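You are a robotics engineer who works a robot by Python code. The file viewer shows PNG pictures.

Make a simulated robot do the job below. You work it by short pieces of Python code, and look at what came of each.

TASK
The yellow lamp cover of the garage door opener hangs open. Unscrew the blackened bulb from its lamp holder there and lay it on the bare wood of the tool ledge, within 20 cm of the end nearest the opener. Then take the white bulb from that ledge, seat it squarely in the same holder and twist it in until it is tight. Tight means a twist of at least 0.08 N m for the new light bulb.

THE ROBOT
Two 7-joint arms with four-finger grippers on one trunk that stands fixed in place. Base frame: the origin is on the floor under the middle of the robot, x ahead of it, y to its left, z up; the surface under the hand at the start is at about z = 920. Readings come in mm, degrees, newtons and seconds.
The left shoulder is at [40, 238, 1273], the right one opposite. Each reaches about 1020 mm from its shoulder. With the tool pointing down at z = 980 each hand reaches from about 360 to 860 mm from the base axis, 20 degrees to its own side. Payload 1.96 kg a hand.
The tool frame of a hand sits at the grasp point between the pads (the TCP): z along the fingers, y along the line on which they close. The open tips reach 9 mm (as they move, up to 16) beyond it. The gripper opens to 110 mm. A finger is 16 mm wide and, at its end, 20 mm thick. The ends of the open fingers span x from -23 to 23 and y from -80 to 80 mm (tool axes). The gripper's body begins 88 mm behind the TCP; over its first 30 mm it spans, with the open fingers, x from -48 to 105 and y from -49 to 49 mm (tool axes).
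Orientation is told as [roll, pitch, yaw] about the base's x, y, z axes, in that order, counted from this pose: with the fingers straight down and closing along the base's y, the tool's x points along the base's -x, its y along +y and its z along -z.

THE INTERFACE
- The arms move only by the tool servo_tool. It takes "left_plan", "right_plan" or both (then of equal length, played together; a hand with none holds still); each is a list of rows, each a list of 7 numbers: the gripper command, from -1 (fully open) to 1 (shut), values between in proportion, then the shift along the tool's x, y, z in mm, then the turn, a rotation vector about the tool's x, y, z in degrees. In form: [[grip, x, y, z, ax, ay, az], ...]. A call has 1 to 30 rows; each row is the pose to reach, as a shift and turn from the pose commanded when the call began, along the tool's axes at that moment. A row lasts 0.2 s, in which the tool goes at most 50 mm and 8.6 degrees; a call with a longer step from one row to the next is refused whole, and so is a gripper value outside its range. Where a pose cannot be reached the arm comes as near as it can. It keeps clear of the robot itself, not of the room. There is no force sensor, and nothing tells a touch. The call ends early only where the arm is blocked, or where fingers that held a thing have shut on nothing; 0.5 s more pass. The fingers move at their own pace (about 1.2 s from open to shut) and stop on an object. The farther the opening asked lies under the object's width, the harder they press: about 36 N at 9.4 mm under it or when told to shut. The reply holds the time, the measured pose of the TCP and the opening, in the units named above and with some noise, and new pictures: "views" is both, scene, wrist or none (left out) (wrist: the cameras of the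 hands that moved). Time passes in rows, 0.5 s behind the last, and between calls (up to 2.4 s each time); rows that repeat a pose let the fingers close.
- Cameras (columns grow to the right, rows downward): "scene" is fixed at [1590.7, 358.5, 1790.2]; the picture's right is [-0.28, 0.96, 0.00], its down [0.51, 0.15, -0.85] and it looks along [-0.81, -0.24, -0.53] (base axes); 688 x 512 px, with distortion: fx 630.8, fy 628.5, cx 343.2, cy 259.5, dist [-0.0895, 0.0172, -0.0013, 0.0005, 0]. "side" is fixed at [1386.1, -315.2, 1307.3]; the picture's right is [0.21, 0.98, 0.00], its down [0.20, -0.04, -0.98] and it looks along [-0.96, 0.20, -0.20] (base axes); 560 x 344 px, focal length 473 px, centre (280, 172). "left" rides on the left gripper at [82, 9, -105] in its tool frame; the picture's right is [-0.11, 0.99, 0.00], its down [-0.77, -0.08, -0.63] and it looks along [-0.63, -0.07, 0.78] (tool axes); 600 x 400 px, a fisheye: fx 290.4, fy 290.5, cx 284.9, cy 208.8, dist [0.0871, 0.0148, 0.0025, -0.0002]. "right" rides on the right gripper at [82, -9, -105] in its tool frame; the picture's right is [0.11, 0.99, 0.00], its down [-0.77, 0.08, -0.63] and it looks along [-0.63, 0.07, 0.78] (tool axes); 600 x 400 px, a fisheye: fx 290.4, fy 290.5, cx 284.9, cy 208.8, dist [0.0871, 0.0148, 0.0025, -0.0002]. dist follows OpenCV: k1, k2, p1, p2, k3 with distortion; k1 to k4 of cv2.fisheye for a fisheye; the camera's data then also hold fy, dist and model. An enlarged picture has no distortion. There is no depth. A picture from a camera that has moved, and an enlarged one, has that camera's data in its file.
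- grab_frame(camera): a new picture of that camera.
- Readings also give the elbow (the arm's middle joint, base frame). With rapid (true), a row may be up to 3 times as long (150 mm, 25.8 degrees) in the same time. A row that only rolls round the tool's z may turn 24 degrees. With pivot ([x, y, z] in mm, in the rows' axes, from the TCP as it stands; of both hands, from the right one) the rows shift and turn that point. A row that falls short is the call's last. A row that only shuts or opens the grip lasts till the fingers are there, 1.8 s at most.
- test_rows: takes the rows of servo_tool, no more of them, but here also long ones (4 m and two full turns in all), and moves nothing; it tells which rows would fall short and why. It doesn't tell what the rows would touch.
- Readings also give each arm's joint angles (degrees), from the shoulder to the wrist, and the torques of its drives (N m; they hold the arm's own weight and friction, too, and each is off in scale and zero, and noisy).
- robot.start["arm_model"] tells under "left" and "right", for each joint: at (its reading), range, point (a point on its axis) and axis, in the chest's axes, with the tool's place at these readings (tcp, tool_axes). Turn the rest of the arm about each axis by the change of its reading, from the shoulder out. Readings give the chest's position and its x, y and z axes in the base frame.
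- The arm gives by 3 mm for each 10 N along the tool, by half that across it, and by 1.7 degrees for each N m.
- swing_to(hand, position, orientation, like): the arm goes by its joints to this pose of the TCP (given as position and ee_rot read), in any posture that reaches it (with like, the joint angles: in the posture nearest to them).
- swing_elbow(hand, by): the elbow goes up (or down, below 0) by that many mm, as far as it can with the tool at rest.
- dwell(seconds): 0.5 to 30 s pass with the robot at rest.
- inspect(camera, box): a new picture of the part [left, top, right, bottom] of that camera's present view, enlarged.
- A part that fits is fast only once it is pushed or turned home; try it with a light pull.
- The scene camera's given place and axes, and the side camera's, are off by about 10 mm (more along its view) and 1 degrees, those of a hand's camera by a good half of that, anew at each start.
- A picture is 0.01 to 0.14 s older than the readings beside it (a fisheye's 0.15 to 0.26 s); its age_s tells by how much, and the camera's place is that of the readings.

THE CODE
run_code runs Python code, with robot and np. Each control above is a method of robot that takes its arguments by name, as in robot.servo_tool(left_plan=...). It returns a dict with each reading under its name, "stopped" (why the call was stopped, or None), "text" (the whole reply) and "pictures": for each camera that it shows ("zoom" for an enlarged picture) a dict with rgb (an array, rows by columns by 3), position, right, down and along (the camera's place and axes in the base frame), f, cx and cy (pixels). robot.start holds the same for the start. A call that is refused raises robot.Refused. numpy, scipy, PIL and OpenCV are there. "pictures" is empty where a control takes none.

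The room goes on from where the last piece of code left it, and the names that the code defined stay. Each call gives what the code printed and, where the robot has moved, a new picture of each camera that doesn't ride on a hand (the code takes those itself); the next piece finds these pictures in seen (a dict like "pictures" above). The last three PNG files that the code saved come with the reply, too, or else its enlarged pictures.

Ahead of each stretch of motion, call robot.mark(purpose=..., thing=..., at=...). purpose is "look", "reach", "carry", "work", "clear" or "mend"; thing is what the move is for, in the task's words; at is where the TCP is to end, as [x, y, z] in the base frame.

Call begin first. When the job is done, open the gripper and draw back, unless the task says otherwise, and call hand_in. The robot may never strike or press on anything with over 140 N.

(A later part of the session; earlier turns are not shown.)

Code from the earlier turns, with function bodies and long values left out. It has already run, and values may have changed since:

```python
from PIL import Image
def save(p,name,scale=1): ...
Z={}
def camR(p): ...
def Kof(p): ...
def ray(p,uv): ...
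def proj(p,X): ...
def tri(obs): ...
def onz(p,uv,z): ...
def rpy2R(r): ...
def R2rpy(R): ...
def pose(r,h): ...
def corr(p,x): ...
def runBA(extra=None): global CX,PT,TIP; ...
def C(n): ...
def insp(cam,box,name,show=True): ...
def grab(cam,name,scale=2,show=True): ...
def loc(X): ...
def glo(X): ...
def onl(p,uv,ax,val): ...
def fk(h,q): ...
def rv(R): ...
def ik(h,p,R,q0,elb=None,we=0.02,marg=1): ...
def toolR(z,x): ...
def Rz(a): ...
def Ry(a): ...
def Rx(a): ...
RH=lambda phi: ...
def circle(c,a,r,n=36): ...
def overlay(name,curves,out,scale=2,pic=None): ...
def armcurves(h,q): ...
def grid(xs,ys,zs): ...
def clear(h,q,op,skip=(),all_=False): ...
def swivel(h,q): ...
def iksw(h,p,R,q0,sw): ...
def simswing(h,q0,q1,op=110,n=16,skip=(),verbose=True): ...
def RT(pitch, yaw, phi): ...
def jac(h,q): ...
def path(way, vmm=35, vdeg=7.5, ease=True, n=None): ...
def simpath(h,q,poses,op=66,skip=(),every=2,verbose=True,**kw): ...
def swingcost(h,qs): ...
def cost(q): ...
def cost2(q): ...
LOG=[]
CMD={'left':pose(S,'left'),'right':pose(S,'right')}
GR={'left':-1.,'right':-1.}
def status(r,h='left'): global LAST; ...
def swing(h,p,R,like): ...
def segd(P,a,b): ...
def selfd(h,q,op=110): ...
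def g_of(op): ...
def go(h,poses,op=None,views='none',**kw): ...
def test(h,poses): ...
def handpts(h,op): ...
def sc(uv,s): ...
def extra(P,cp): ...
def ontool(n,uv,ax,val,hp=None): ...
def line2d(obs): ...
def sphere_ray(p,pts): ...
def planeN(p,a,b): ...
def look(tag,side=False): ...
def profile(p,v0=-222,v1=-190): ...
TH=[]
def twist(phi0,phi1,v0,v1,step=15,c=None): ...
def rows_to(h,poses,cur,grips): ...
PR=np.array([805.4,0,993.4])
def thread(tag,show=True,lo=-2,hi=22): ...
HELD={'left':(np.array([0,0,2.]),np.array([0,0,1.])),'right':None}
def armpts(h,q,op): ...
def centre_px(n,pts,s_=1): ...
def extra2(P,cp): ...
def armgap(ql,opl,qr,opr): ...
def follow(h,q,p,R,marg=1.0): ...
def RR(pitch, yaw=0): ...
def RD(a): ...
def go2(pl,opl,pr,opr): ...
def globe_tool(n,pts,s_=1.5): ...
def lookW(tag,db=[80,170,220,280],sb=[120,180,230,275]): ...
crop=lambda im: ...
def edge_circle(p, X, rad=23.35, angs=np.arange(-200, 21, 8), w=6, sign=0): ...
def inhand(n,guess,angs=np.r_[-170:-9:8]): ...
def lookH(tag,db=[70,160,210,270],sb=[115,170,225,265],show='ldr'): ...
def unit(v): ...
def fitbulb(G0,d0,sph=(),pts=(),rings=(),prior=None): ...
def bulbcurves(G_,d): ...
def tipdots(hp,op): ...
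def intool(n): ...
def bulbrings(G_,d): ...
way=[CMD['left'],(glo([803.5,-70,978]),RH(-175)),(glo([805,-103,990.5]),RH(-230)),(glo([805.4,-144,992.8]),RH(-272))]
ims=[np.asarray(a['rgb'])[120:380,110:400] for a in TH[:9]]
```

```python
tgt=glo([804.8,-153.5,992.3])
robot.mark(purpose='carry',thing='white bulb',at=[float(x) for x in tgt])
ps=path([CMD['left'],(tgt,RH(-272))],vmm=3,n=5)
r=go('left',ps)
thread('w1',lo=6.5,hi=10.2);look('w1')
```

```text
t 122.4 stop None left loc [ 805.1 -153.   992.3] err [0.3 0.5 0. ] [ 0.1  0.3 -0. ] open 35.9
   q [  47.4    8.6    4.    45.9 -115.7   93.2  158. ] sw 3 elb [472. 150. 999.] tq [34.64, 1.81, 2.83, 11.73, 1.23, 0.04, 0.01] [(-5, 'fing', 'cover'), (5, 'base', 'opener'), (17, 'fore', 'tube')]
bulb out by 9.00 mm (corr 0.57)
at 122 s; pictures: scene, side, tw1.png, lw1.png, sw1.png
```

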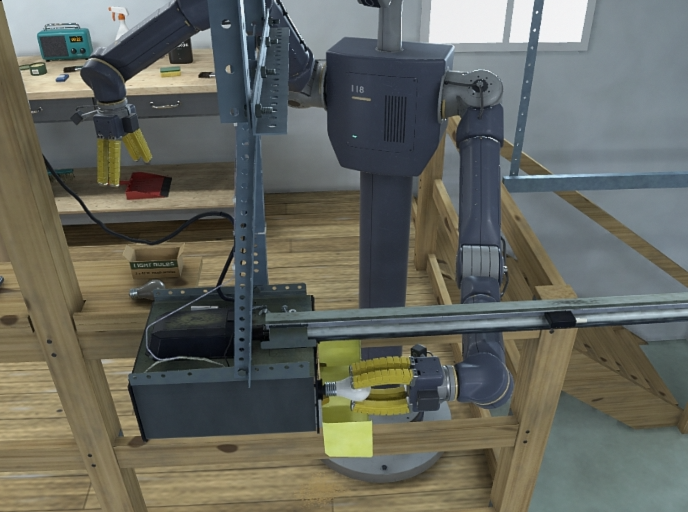

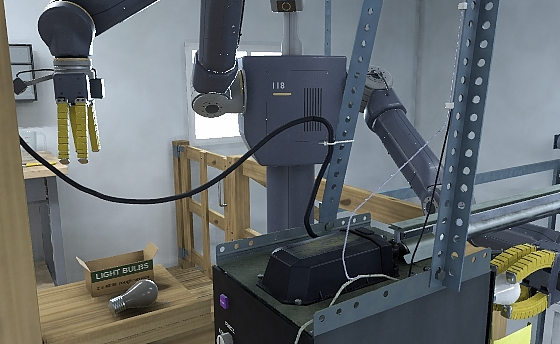

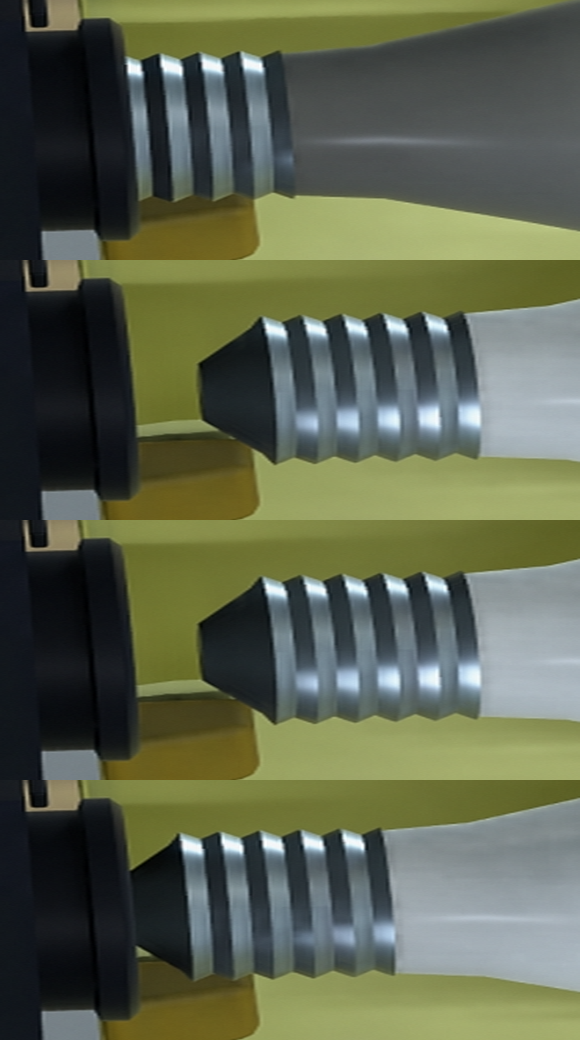

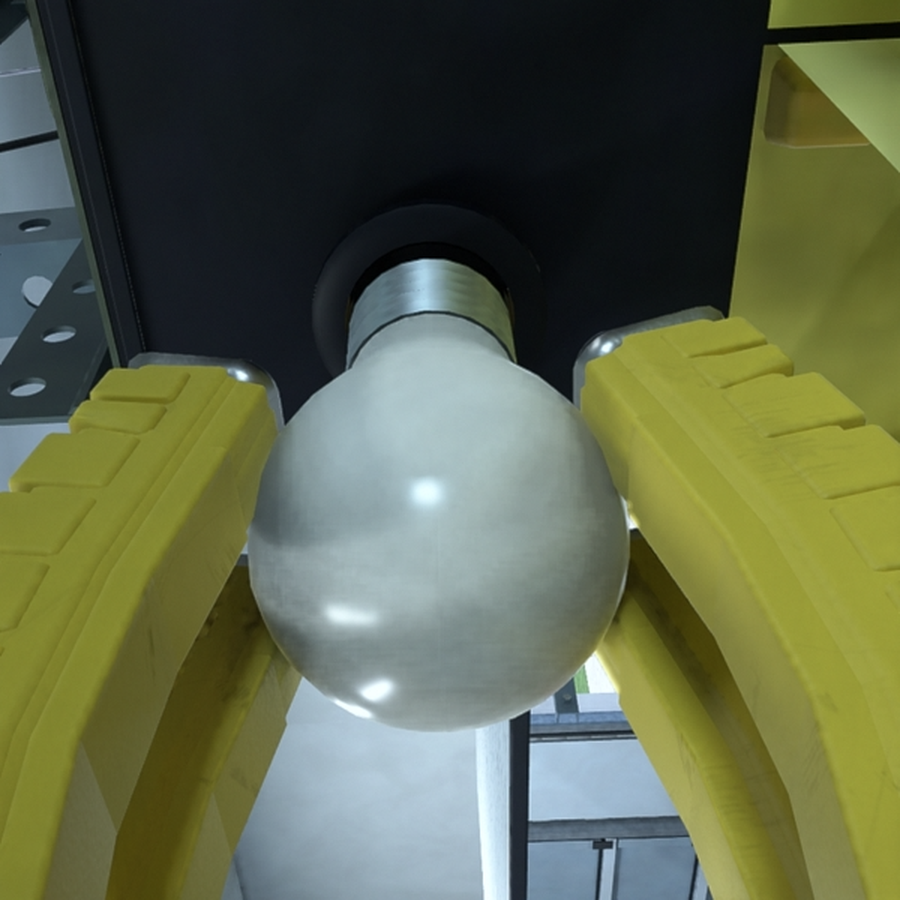

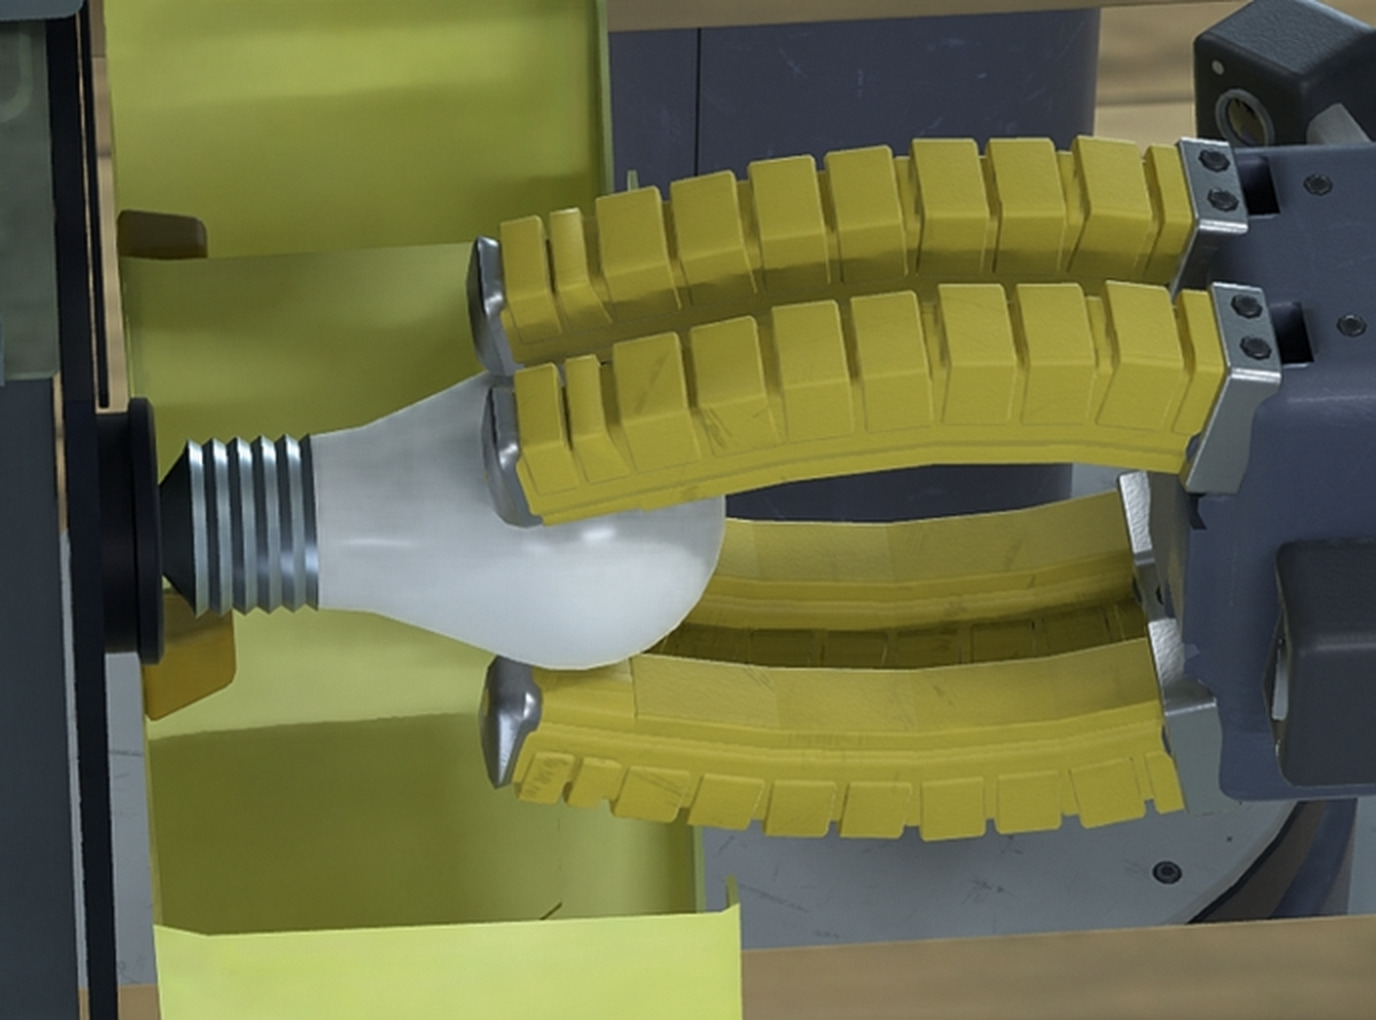

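```python
robot.mark(purpose='work',thing='white bulb',at=[float(x) for x in glo([805.2,-156.5,992.8])])
ps=twist(-272,-180,-153.5,-154.8,c=[805.0,0,992.6])
r=go('left',ps)
thread('w2',lo=6.3,hi=9.8)
```

```text
t 124.4 stop None left loc [ 802.8 -154.   992.7] err [-2.2  0.8  0.1] [ 0.3  0.  -0. ] open 36.4
   q [  47.5   11.    -3.    45.9 -107.5   89.    67.5] sw 10 elb [ 475.  163. 1003.] tq [34.66, 4.13, 2.97, 10.45, 1.11, -0.01, 0.16] [(3, 'base', 'opener'), (16, 'fore', 'tube'), (23, 'globe', 'cover')]
bulb out by 8.05 mm (corr 0.58)
at 124 s; pictures: scene, side, tw2.png
```

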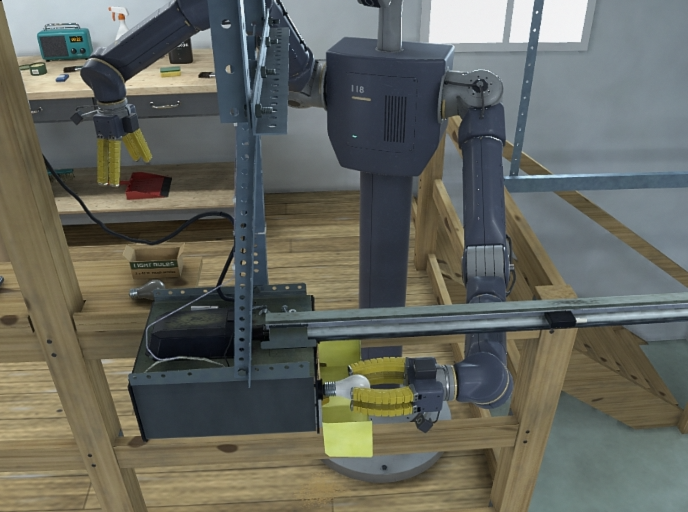

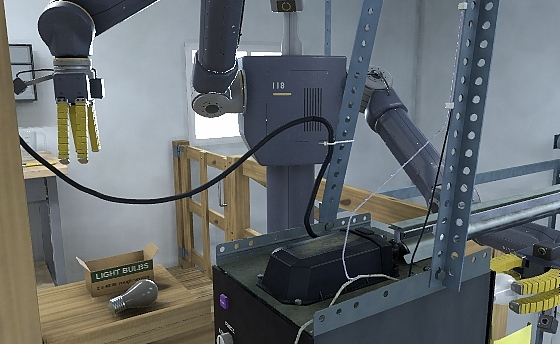

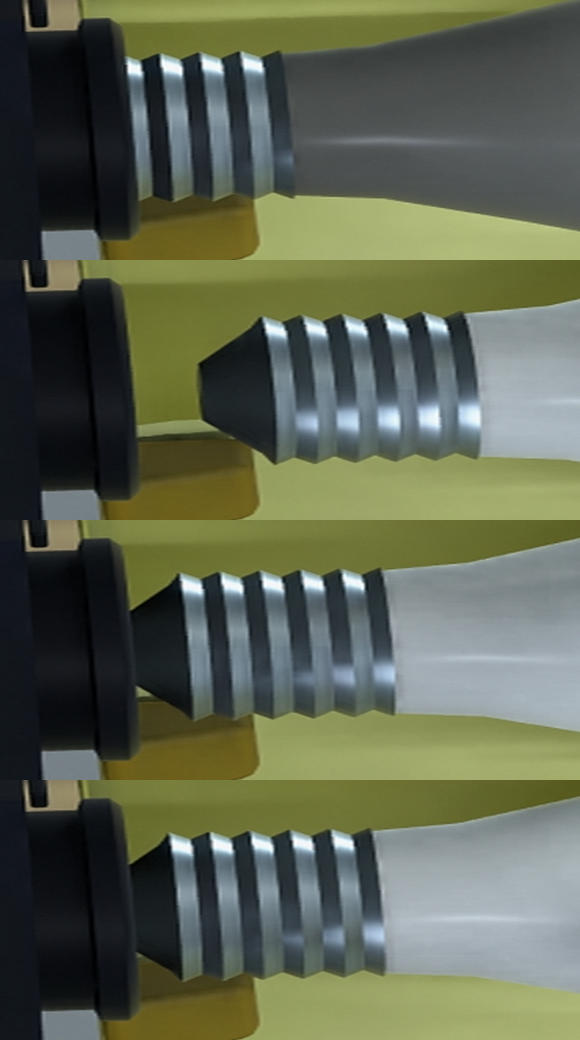

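```python
ps=twist(-180,0,-154.8,-156.2,c=[805.6,0,992.8])
ps+= [(glo([805.6,-154.8,992.8]),RH(0)),(glo([805.6,-153.7,992.8]),RH(0))]
r=go('left',ps)
thread('w3',lo=5.3,hi=8.8)
```

```text
t 127.4 stop None left loc [ 805.1 -156.3  992.5] err [-0.5 -2.6 -0.3] [-0.4  0.1  0.1] open 36.2
   q [  48.    13.2   -9.6   45.2  -99.5   85.4 -112.3] sw 17 elb [ 481.  174. 1005.] tq [33.56, 6.78, 4.84, 10.8, 0.97, -0.54, 0.15] [(2, 'base', 'opener'), (16, 'fore', 'tube'), (22, 'globe', 'cover')]
bulb out by 6.25 mm (corr 0.60)
at 127 s; pictures: scene, side, tw3.png
```

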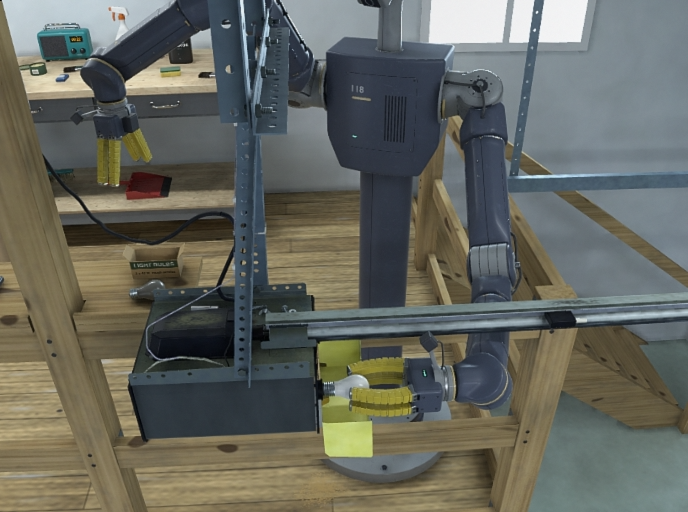

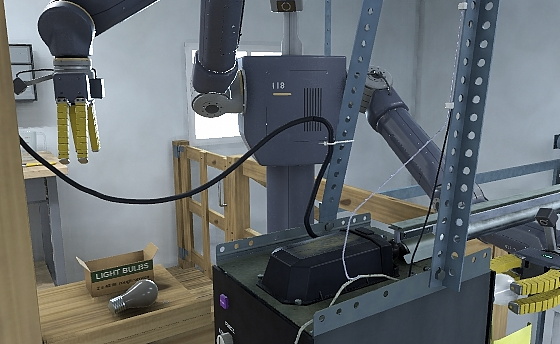

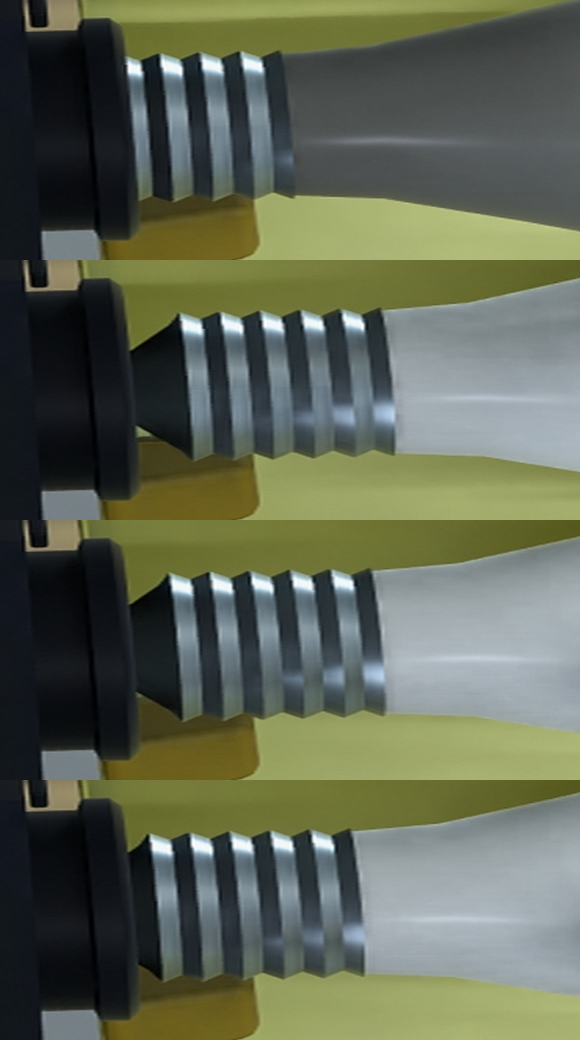

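```python
robot.mark(purpose='work',thing='white bulb',at=[float(x) for x in glo([805.4,-158.5,992.8])])
r=go('left',[(glo([805.4,-155.6,993.2]),RH(0))],op=32) if False else None
r=go('left',[(glo([805.4,-155.6,993.2]),RH(0))]*2,op=[32,41])
r=go('left',twist(0,-270,-155.6,-155.7,step=22,c=PR))
o=thread('w4',lo=4.6,hi=8.0)
if abs(o-6.25)<0.5:
    r=go('left',[CMD['left']],op=31)
    r=go('left',twist(-270,0,-155.7,-158.5,c=[805.4,0,992.8]))
    thread('w5',lo=2.2,hi=5.6)
```

```text
t 128.2 stop None left loc [ 805.6 -156.2  991.8] err [ 0.2 -0.6 -1.4] [-0.   0.1  0.3] open 42.2
   q [  47.8   13.1   -9.5   45.7  -99.6   84.7 -111.8] sw 17 elb [ 475.  174. 1007.] tq [33.17, 3.71, 4.17, 11.16, 1.22, 0.78, 0.16] [(1, 'base', 'opener'), (16, 'fore', 'tube'), (22, 'globe', 'cover')]
t 131.4 stop None left loc [ 806.5 -156.7  992.8] err [ 1.1 -1.  -0.6] [-0.1  0.1 -0.1] open 42.2
   q [  47.6    8.8    2.7   45.8 -114.4   91.9  156.8] sw 4 elb [ 468.  147. 1001.] tq [34.37, 4.05, 0.55, 10.85, 1.34, 0.9, 0.05] [(-7, 'fing', 'cover'), (2, 'base', 'opener'), (15, 'fore', 'tube')]
bulb out by 6.25 mm (corr 0.60)
t 132.1 stop None left loc [ 805.4 -155.5  992.4] err [-0.   0.2 -1. ] [-0.1  0.1 -0.1] open 35.6
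   q [  47.5    8.8    2.6   45.9 -114.4   91.9  156.8] sw 4 elb [ 469.  146. 1001.] tq [35.46, 4.36, 2.29, 12.03, 1.54, 0.26, 0.19] [(-7, 'fing', 'cover'), (1, 'base', 'opener'), (16, 'fore', 'tube')]
t 136.3 stop None left loc [ 804.7 -158.4  992.2] err [-0.7  0.1 -0.6] [-0.2  0.4 -0. ] open 35.4
   q [  48.    13.3  -10.8   45.4  -97.9   84.1 -111.8] sw 18 elb [ 478.  174. 1008.] tq [35.51, 3.64, 3.86, 9.98, 1.25, 0.17, 0.11] [(-2, 'base', 'opener'), (16, 'fore', 'tube'), (23, 'globe', 'cover')]
bulb out by 3.60 mm (corr 0.62)
at 136 s; pictures: scene, side, tw4.png, tw5.png
```

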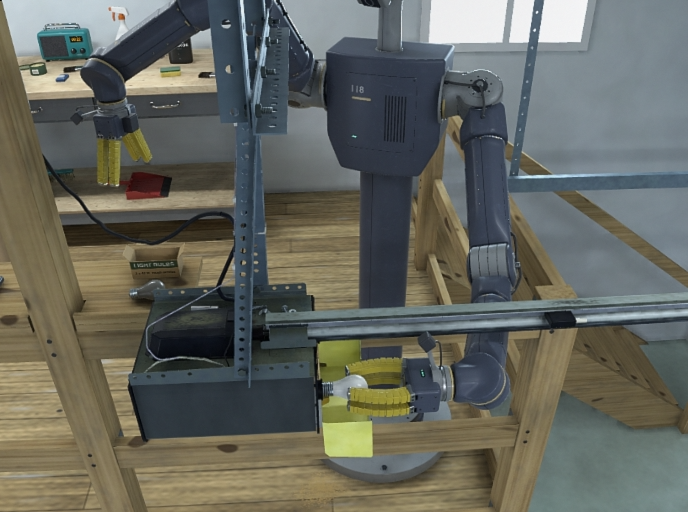

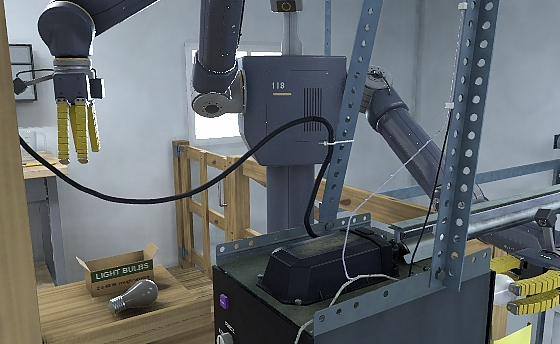

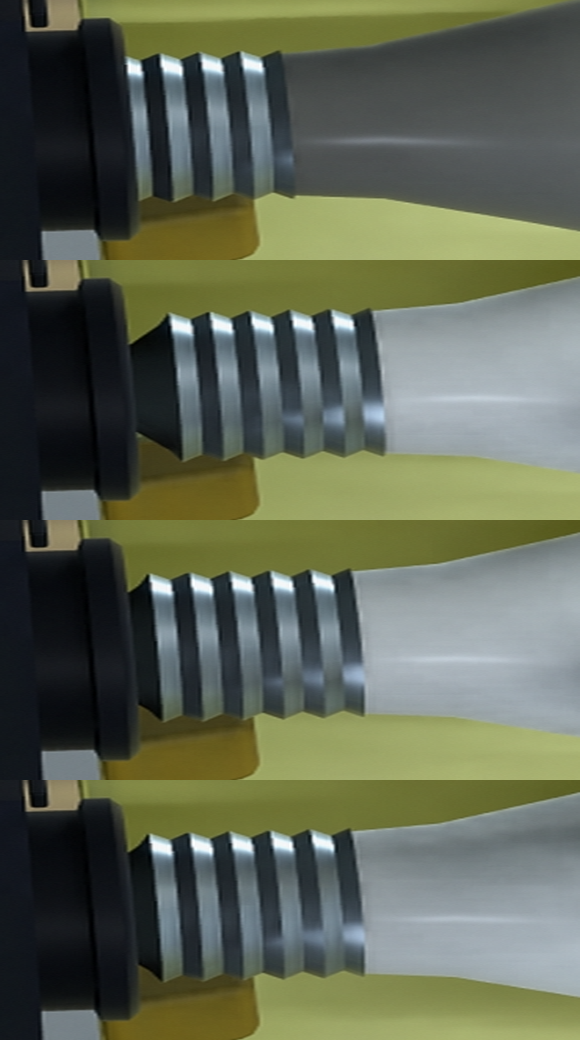

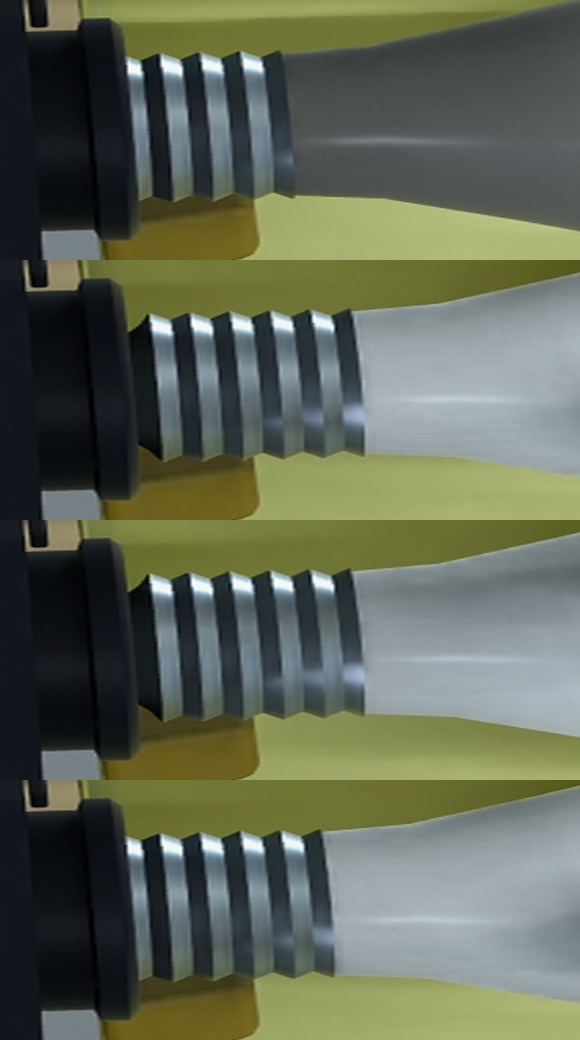

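```python
robot.mark(purpose='work',thing='white bulb',at=[float(x) for x in glo([805.4,-161.2,992.8])])
r=go('left',[(glo([805.4,-158.4,993.2]),RH(0))],op=41)
r=go('left',twist(0,-270,-158.4,-158.4,step=22,c=PR))
o=thread('w6',show=False,lo=2.0,hi=5.4)
if abs(o-3.6)<0.5:
    r=go('left',[CMD['left']],op=31)
    r=go('left',twist(-270,0,-158.4,-161.2,c=[805.4,0,992.8]))
    thread('w7',lo=-0.6,hi=2.9)
```

```text
t 137.0 stop None left loc [ 805.1 -158.6  991.6] err [-0.3 -0.2 -1.6] [-0.3  0.3  0. ] open 42.4
   q [  48.2   13.3  -10.8   45.   -97.9   84.2 -112.1] sw 18 elb [ 480.  175. 1009.] tq [32.91, 2.88, 3.53, 11.18, 1.26, 0.8, 0.22] [(-2, 'base', 'opener'), (15, 'fore', 'tube'), (23, 'globe', 'cover')]
t 140.2 stop None left loc [ 806.  -159.5  993.3] err [ 0.6 -1.1 -0.1] [ 0.2 -0.  -0. ] open 42.4
   q [  47.7    8.2    3.8   45.7 -115.4   92.2  156.4] sw 3 elb [ 468.  143. 1005.] tq [33.77, 2.84, 1.41, 11.35, 1.25, 0.82, -0.01] [(-6, 'fing', 'cover'), (-1, 'base', 'opener'), (15, 'fore', 'tube')]
bulb out by 3.60 mm (corr 0.62)
t 141.1 stop None left loc [ 806.1 -160.   991.9] err [ 0.7 -1.6 -1.5] [-0.   0.1 -0.1] open 35.2
   q [  47.6    8.2    3.6   45.7 -115.5   92.2  156.5] sw 3 elb [ 471.  145. 1001.] tq [37.21, 4.46, 2.72, 12.63, 1.83, 0.42, 0.26] [(-7, 'fing', 'cover'), (-2, 'base', 'opener'), (16, 'fore', 'tube')]
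t 145.3 stop None left loc [ 806.  -161.7  991.2] err [ 0.6 -0.5 -1.6] [-0.3 -0.   0.2] open 34.5
   q [  48.2   12.9  -10.2   45.1  -99.    84.4 -111.9] sw 18 elb [ 479.  171. 1009.] tq [35.47, 4.96, 3.95, 10.54, 1.18, 0.1, 0.21] [(-4, 'base', 'opener'), (15, 'fore', 'tube'), (22, 'globe', 'cover')]
bulb out by 0.95 mm (corr 0.65)
at 145 s; pictures: scene, side, tw7.png
```

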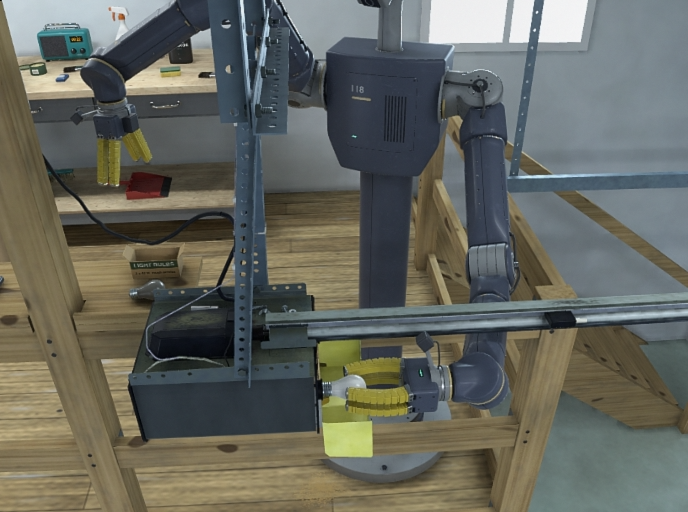

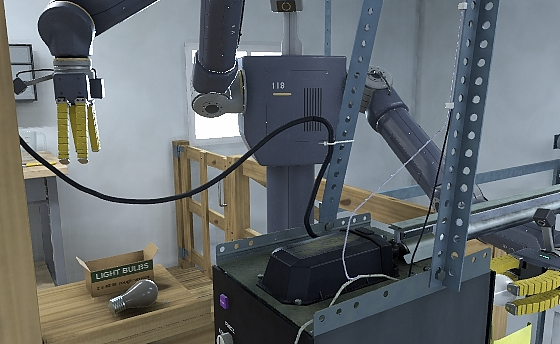

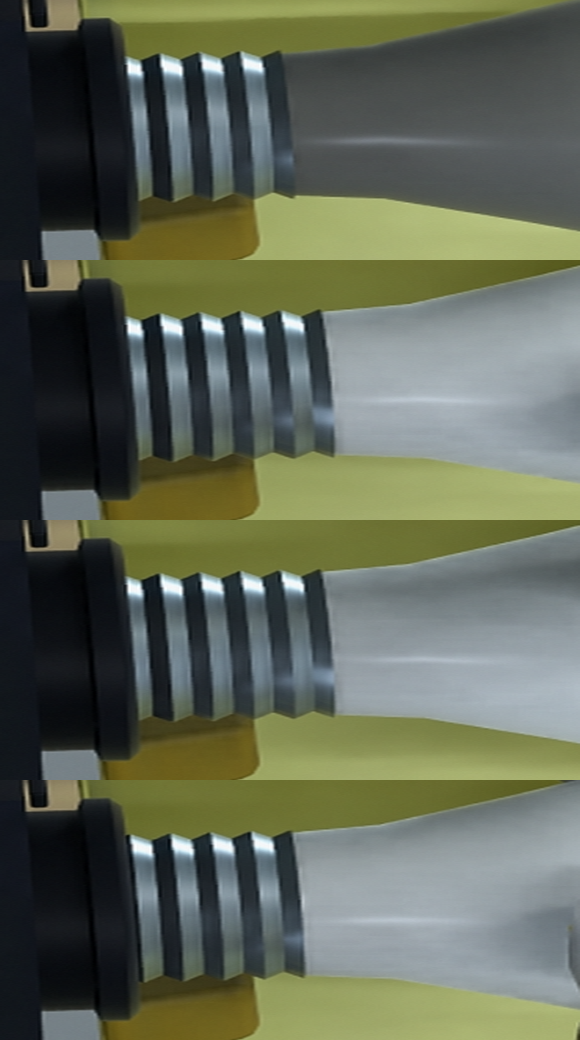

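```python
r=robot.grab_frame(camera='side')
print([k for k in r.keys()]);print(r['text'][:600])
print([(l['time'],l['left_joint angles'][6],l['left_joint torques'][6]) for l in LOG if 'left_joint torques' in l])
```

```text
['stopped', 'text', 'taken', 'pictures']
taken
[(9.5, -103.8, -0.03), (14.5, -2.6, 0.12), (16.3, -30.8, 0.08), (18.3, -38.0, 0.09), (20.3, -25.6, 0.16), (23.5, -111.5, 0.13), (25.8, -111.5, 0.06), (26.6, -111.5, 0.11), (27.4, -111.4, 0.04), (30.0, -20.6, 0.08), (33.1, 160.9, 0.09), (33.6, 160.5, 0.01), (38.1, -110.9, 0.16), (41.3, 69.1, -0.09), (43.3, 166.4, 0.23), (48.0, -111.1, 0.14), (49.8, -20.8, 0.07), (51.9, 89.1, 0.18), (53.5, 163.9, 0.03), (54.7, 151.0, 0.25), (58.4, -111.0, 0.19), (60.8, 14.0, 0.12), (62.8, -27.3, 0.03), (64.6, -36.9, 0.1), (70.0, -39.7, 0.17), (71.5, -38.4, -0.03), (72.9, -38.4, 0.1), (74.5, -38.3, 0.11), (79.5, -119.9, 0.05), (79.5, -119.9, 0.05), (81.1, -125.7, 0.11), (81.8, -125.7, 0.06), (83.9, -124.5, 0.16), (85.8, -119.2, 0.07), (87.6, -119.3, 0.11), (88.4, -119.3, 0.07), (89.3, -120.4, 0.14), (91.2, -118.1, 0.11), (94.2, -84.6, -0.06), (94.2, -84.6, -0.06), (95.7, -84.6, 0.2), (96.6, -84.6, 0.05), (97.4, -84.6, 0.19), (98.4, -84.5, -0.04), (101.3, -84.5, 0.06), (101.3, -84.5, 0.06), (102.0, -84.5, 0.08), (102.0, -84.5, 0.08), (102.8, -84.5, 0.03), (105.9, -84.5, 0.17), (108.0, 3.2, -0.26), (112.0, -14.1, -0.03), (114.6, 6.7, 0.1), (116.8, 16.7, 0.12), (121.2, 158.0, 0.09), (122.4, 158.0, 0.01), (124.4, 67.5, 0.16), (127.4, -112.3, 0.15), (128.2, -111.8, 0.16), (131.4, 156.8, 0.05), (132.1, 156.8, 0.19), (136.3, -111.8, 0.11), (137.0, -112.1, 0.22), (140.2, 156.4, -0.01), (141.1, 156.5, 0.26), (145.3, -111.9, 0.21)]
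at 145 s; pictures: none, as the robot has not moved
```

```python
def fine(n=4):
    vs,a=profile(Z['z_holder2'],v1=-170);i=np.where((vs>-213.5)&(vs<-202.5))[0];out=[]
    for _ in range(n):
        p=insp('scene',[305,365,375,415],'tf',False);_,b=profile(p,v1=-170)
        ks=np.arange(-30,31);cc=np.array([np.corrcoef(a[i],b[np.clip(i+k,0,len(b)-1)])[0,1] for k in ks])
        k=int(np.argmax(cc));s=slice(max(k-4,0),k+5);c=np.polyfit(ks[s],cc[s],2);out.append(-c[1]/2/c[0]*.05)
    print('fine out',np.round(out,3),'mean %.3f'%np.mean(out));return np.mean(out)
f0=fine()
robot.mark(purpose='work',thing='white bulb',at=[float(x) for x in glo([805.4,-162,992.8])])
r=go('left',[(glo([805.4,-161.0,993.2]),RH(0))],op=41)
r=go('left',twist(0,-190,-161.0,-160.9,step=22,c=PR))
r=go('left',[CMD['left']],op=31)
f1=fine()
r=go('left',twist(-190,-100,-160.9,-161.8,step=13,c=[805.4,0,993.0]))
f2=fine();thread('w8',lo=-1.5,hi=1.8)
```

```text
fine out [0.949 0.949 0.949 0.949] mean 0.949
t 146.3 stop None left loc [ 805.8 -161.   992.6] err [ 0.4  0.  -0.6] [-0.4 -0.   0.4] open 42.3
   q [  48.5   13.   -10.3   44.6  -99.    84.6 -112.3] sw 18 elb [ 479.  169. 1009.] tq [33.58, 3.58, 4.06, 11.53, 1.11, 0.64, 0.14] [(-3, 'base', 'opener'), (14, 'fore', 'tube'), (23, 'globe', 'cover')]
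t 148.9 stop None left loc [ 806.4 -161.8  992.4] err [ 1.  -0.9 -1. ] [ 0.4 -0.  -0.4] open 42.3
   q [  47.9   10.5   -3.2   45.1 -107.3   88.2   77.7] sw 10 elb [ 472.  155. 1007.] tq [34.24, 3.07, 1.76, 12.21, 1.18, 0.73, 0.05] [(-3, 'base', 'opener'), (16, 'fore', 'tube'), (16, 'fing', 'cover')]
t 149.6 stop None left loc [ 805.1 -162.   991.5] err [-0.3 -1.1 -1.9] [ 0.3 -0.   0.2] open 35.2
   q [  47.8   10.5   -3.3   45.2 -107.2   88.3   77.3] sw 10 elb [ 473.  158. 1006.] tq [36.2, 4.46, 4.08, 10.84, 1.42, 0.24, -0.02] [(-4, 'base', 'opener'), (15, 'fing', 'cover'), (16, 'fore', 'tube')]
fine out [0.917 0.917 0.917 0.917] mean 0.917
t 151.6 stop None left loc [ 804.4 -163.8  992.2] err [-1.  -2.  -0.8] [ 0.  -0.2 -0.2] open 35.2
   q [  48.    12.1   -8.1   45.3 -101.5   85.4  -11.7] sw 15 elb [ 475.  164. 1006.] tq [34.19, 3.79, 4.0, 11.13, 1.16, 0.02, -0.09] [(-10, 'fing', 'cover'), (-5, 'base', 'opener'), (15, 'fore', 'tube')]
fine out [0.031 0.03  0.031 0.03 ] mean 0.030
bulb out by 0.00 mm (corr 0.65)
at 152 s; pictures: scene, side, tw8.png
```

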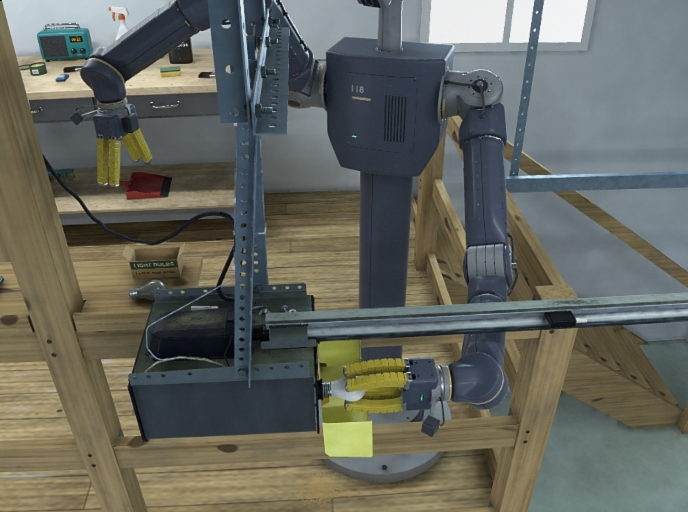

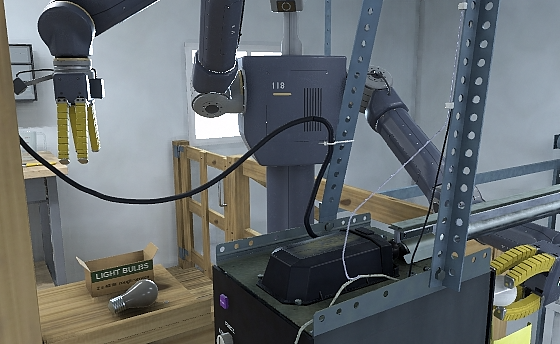

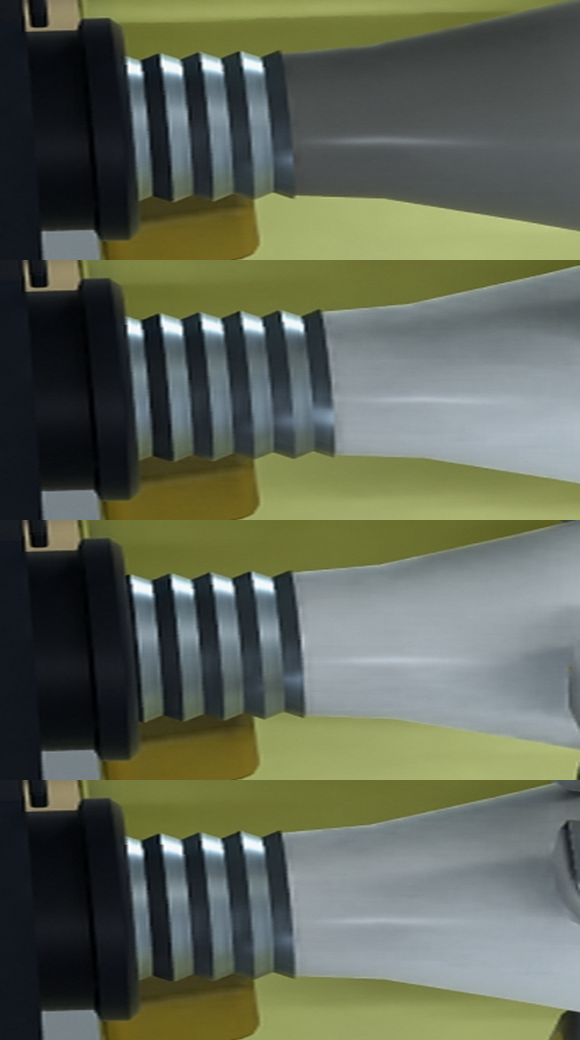

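```python
r=go('left',twist(-100,-88,-161.8,-161.8,step=5,c=[805.4,0,993.2]))
f3=fine(2);look('w9')
```

```text
t 152.5 stop None left loc [ 804.4 -164.3  992.2] err [-1.  -2.5 -1. ] [-0.2 -0.2 -1.2] open 34.2
   q [  48.    11.7   -7.1   45.1 -102.6   86.   -23. ] sw 14 elb [ 480.  164. 1005.] tq [34.8, 6.07, 4.55, 11.11, 0.95, -0.3, -0.54] [(-7, 'fing', 'cover'), (-5, 'base', 'opener'), (16, 'fore', 'tube')]
fine out [0. 0.] mean 0.000
at 153 s; pictures: scene, side, lw9.png, sw9.png
```

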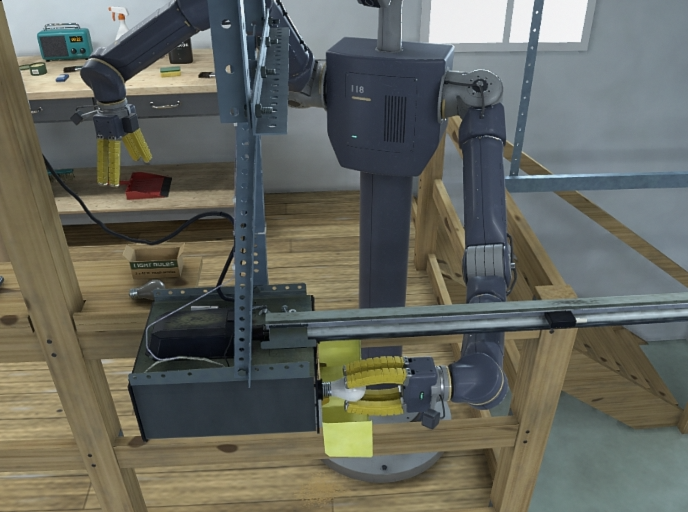

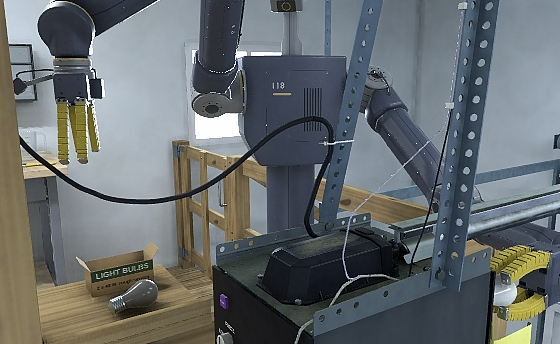

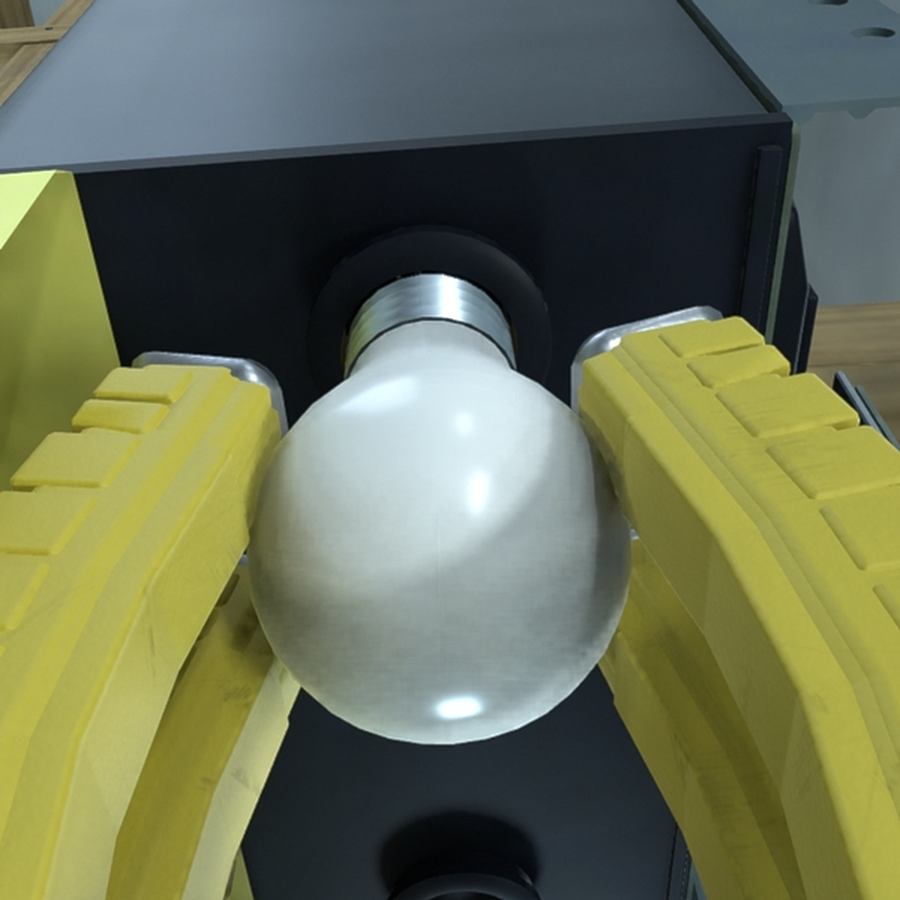

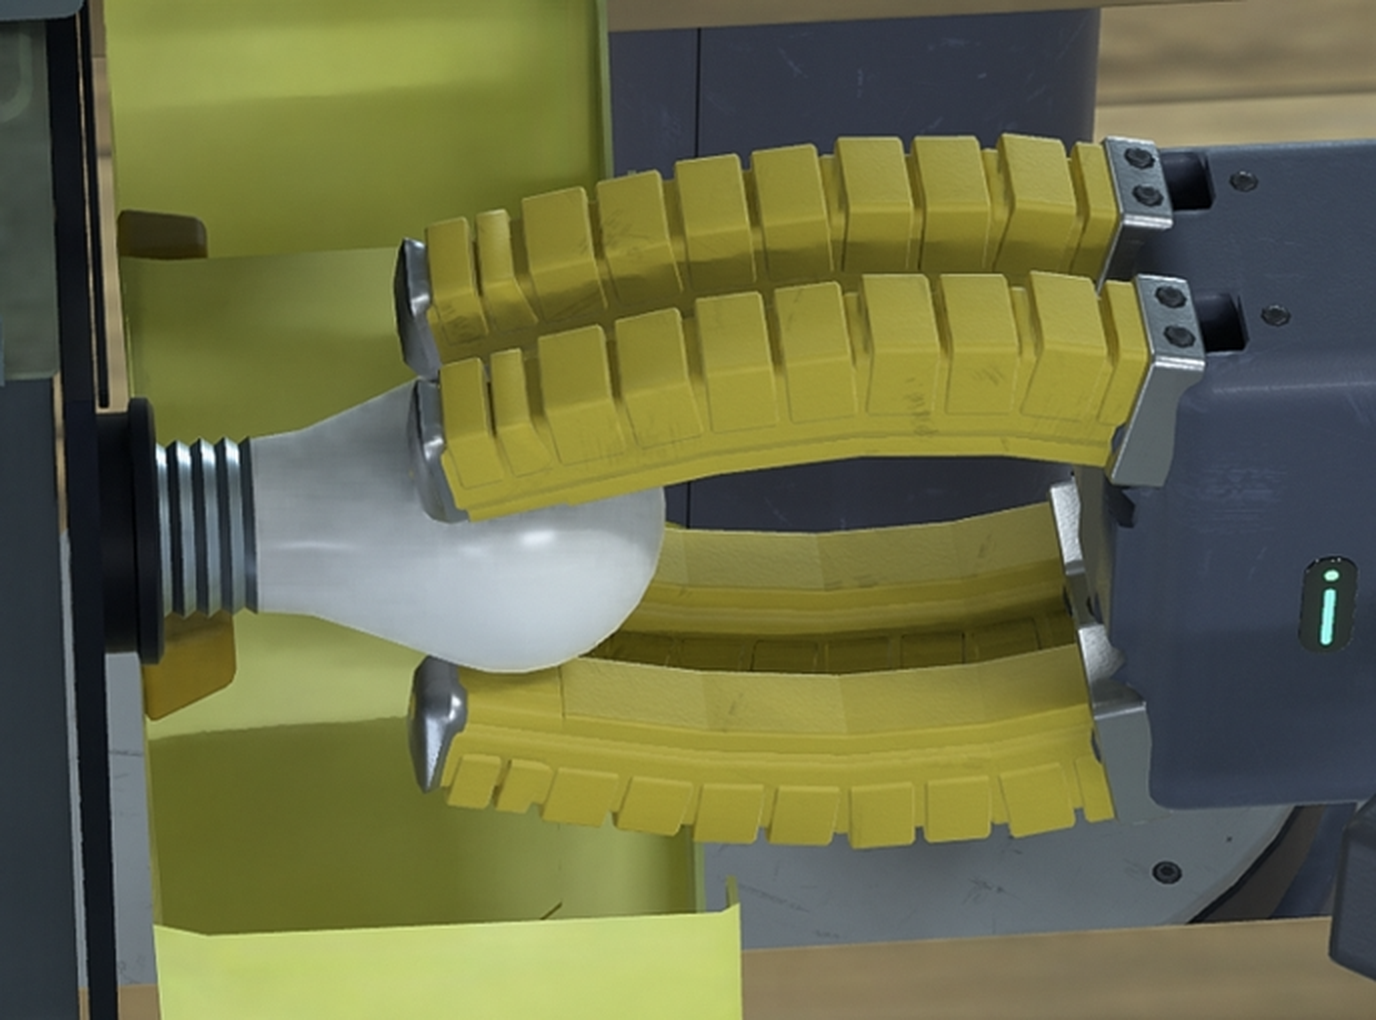

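```python
HELD['left']=None
q=np.array(LAST['left_joint angles'])
ps=path([CMD['left'],(glo([805.4,-120,993.4]),RH(-88)),(glo([805.4,-65,985]),RH(-88))],vmm=18)
ops=[41 if loc(p[0])[1]<-112 else 110 for p in ps]
print([(loc(p[0]).round(0).tolist(),o) for p,o in zip(ps,ops)])
simpath('left',q,ps,ops,verbose=True)
test('left',ps)
```

```text
[([805.0, -156.0, 993.0], 41), ([805.0, -144.0, 993.0], 41), ([805.0, -129.0, 993.0], 41), ([805.0, -113.0, 993.0], 41), ([805.0, -98.0, 992.0], 110), ([805.0, -82.0, 989.0], 110), ([805.0, -70.0, 986.0], 110), ([805.0, -65.0, 985.0], 110)]
0 [ 805. -156.  993.] [  47.   12.   -7.   47. -103.   86.  -23.] err 0.0 sw 15 [ 475.  169. 1003.] (-6, 'fing', 'cover')
2 [ 805. -129.  993.] [  46.   15.   -7.   49. -102.   88.  -23.] err 0.0 sw 16 [472. 188. 998.] (3, 'fing', 'cover')
4 [805. -98. 992.] [  45.   17.   -6.   50. -101.   90.  -23.] err 0.0 sw 18 [469. 209. 994.] (17, 'fore', 'tube')
6 [805. -70. 986.] [  44.   19.   -6.   50. -101.   92.  -25.] err 0.0 sw 19 [467. 227. 992.] (22, 'fore', 'tube')
7 [805. -65. 985.] [  44.   20.   -6.   50. -100.   92.  -25.] err 0.0 sw 20 [467. 230. 992.] (23, 'fore', 'tube')
every row is in reach
at 153 s; pictures: scene, side
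```

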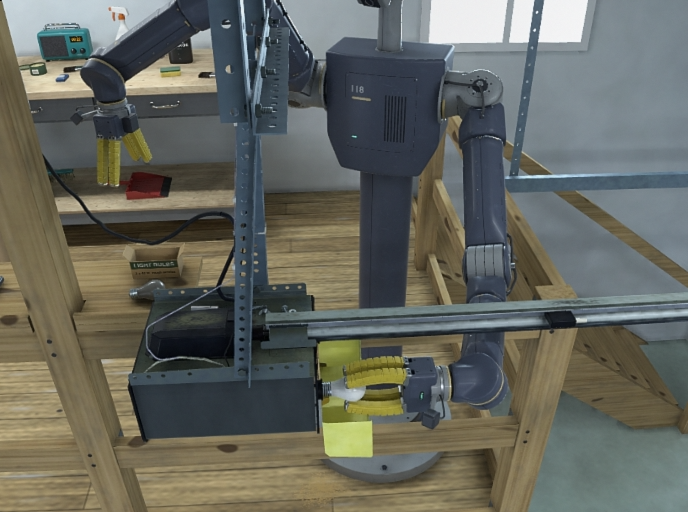

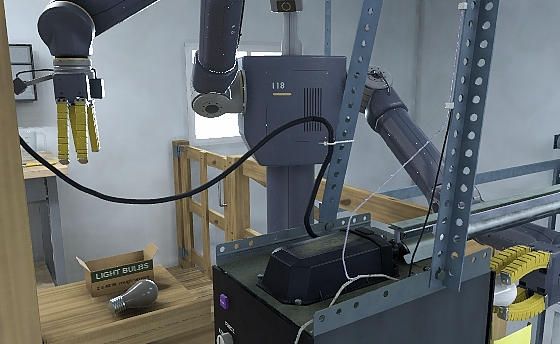

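```python
end=glo([805.4,-55,983])
st=(glo([805.4,-162.5,993.6]),RH(-88.5))
ps=path([st,(glo([805.4,-120,993.6]),RH(-88.5)),(end,RH(-88.5))],vmm=18)
ops=[43 if loc(p[0])[1]<-112 else 110 for p in ps]
q2,w=simpath('left',q,ps[4:],ops[4:],verbose=False);print(w,clear('left',q2,110,all_=True))
assert w[0]>10
robot.mark(purpose='clear',thing='white bulb',at=[float(x) for x in end])
r=go('left',[st],op=43)
assert r['left_opening']>41
r=go('left',ps,op=ops)
fine(1);look('fin',side=False)
p=insp('scene',[100,225,220,315],'fin_ledge',False);save(p,'fin_ledge.png',1.5)
```

```text
(16, 'fore', 'tube', 0) [(24, 'fore', 'tube'), (27, 'elbow', 'gate'), (33, 'wrist', 'trolley')]
t 153.3 stop None left loc [ 806.7 -163.8  992.9] err [ 1.3 -1.3 -0.7] [-0.1 -0.3  0.1] open 44.2
   q [  48.2   11.7   -7.2   44.7 -102.5   86.   -23.9] sw 14 elb [ 477.  165. 1008.] tq [34.48, 4.41, 2.86, 11.47, 1.28, 0.97, 0.11] [(-9, 'fing', 'cover'), (16, 'fore', 'tube'), (35, 'body', 'tube')]
t 155.5 stop None left loc [807.4 -55.9 981.6] err [ 2.  -0.9 -1.4] [-0.5 -0.   0.1] open 110.1
   q [  43.7   20.    -5.3   48.7 -100.    93.2  -26.6] sw 20 elb [467. 232. 994.] tq [31.33, 7.98, 3.88, 11.39, 1.11, 1.05, -0.03] [(27, 'fore', 'tube'), (29, 'elbow', 'gate'), (38, 'wrist', 'trolley')]
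fine out [0.] mean 0.000
at 155 s; pictures: scene, side, lfin.png, sfin.png, fin_ledge.png
```

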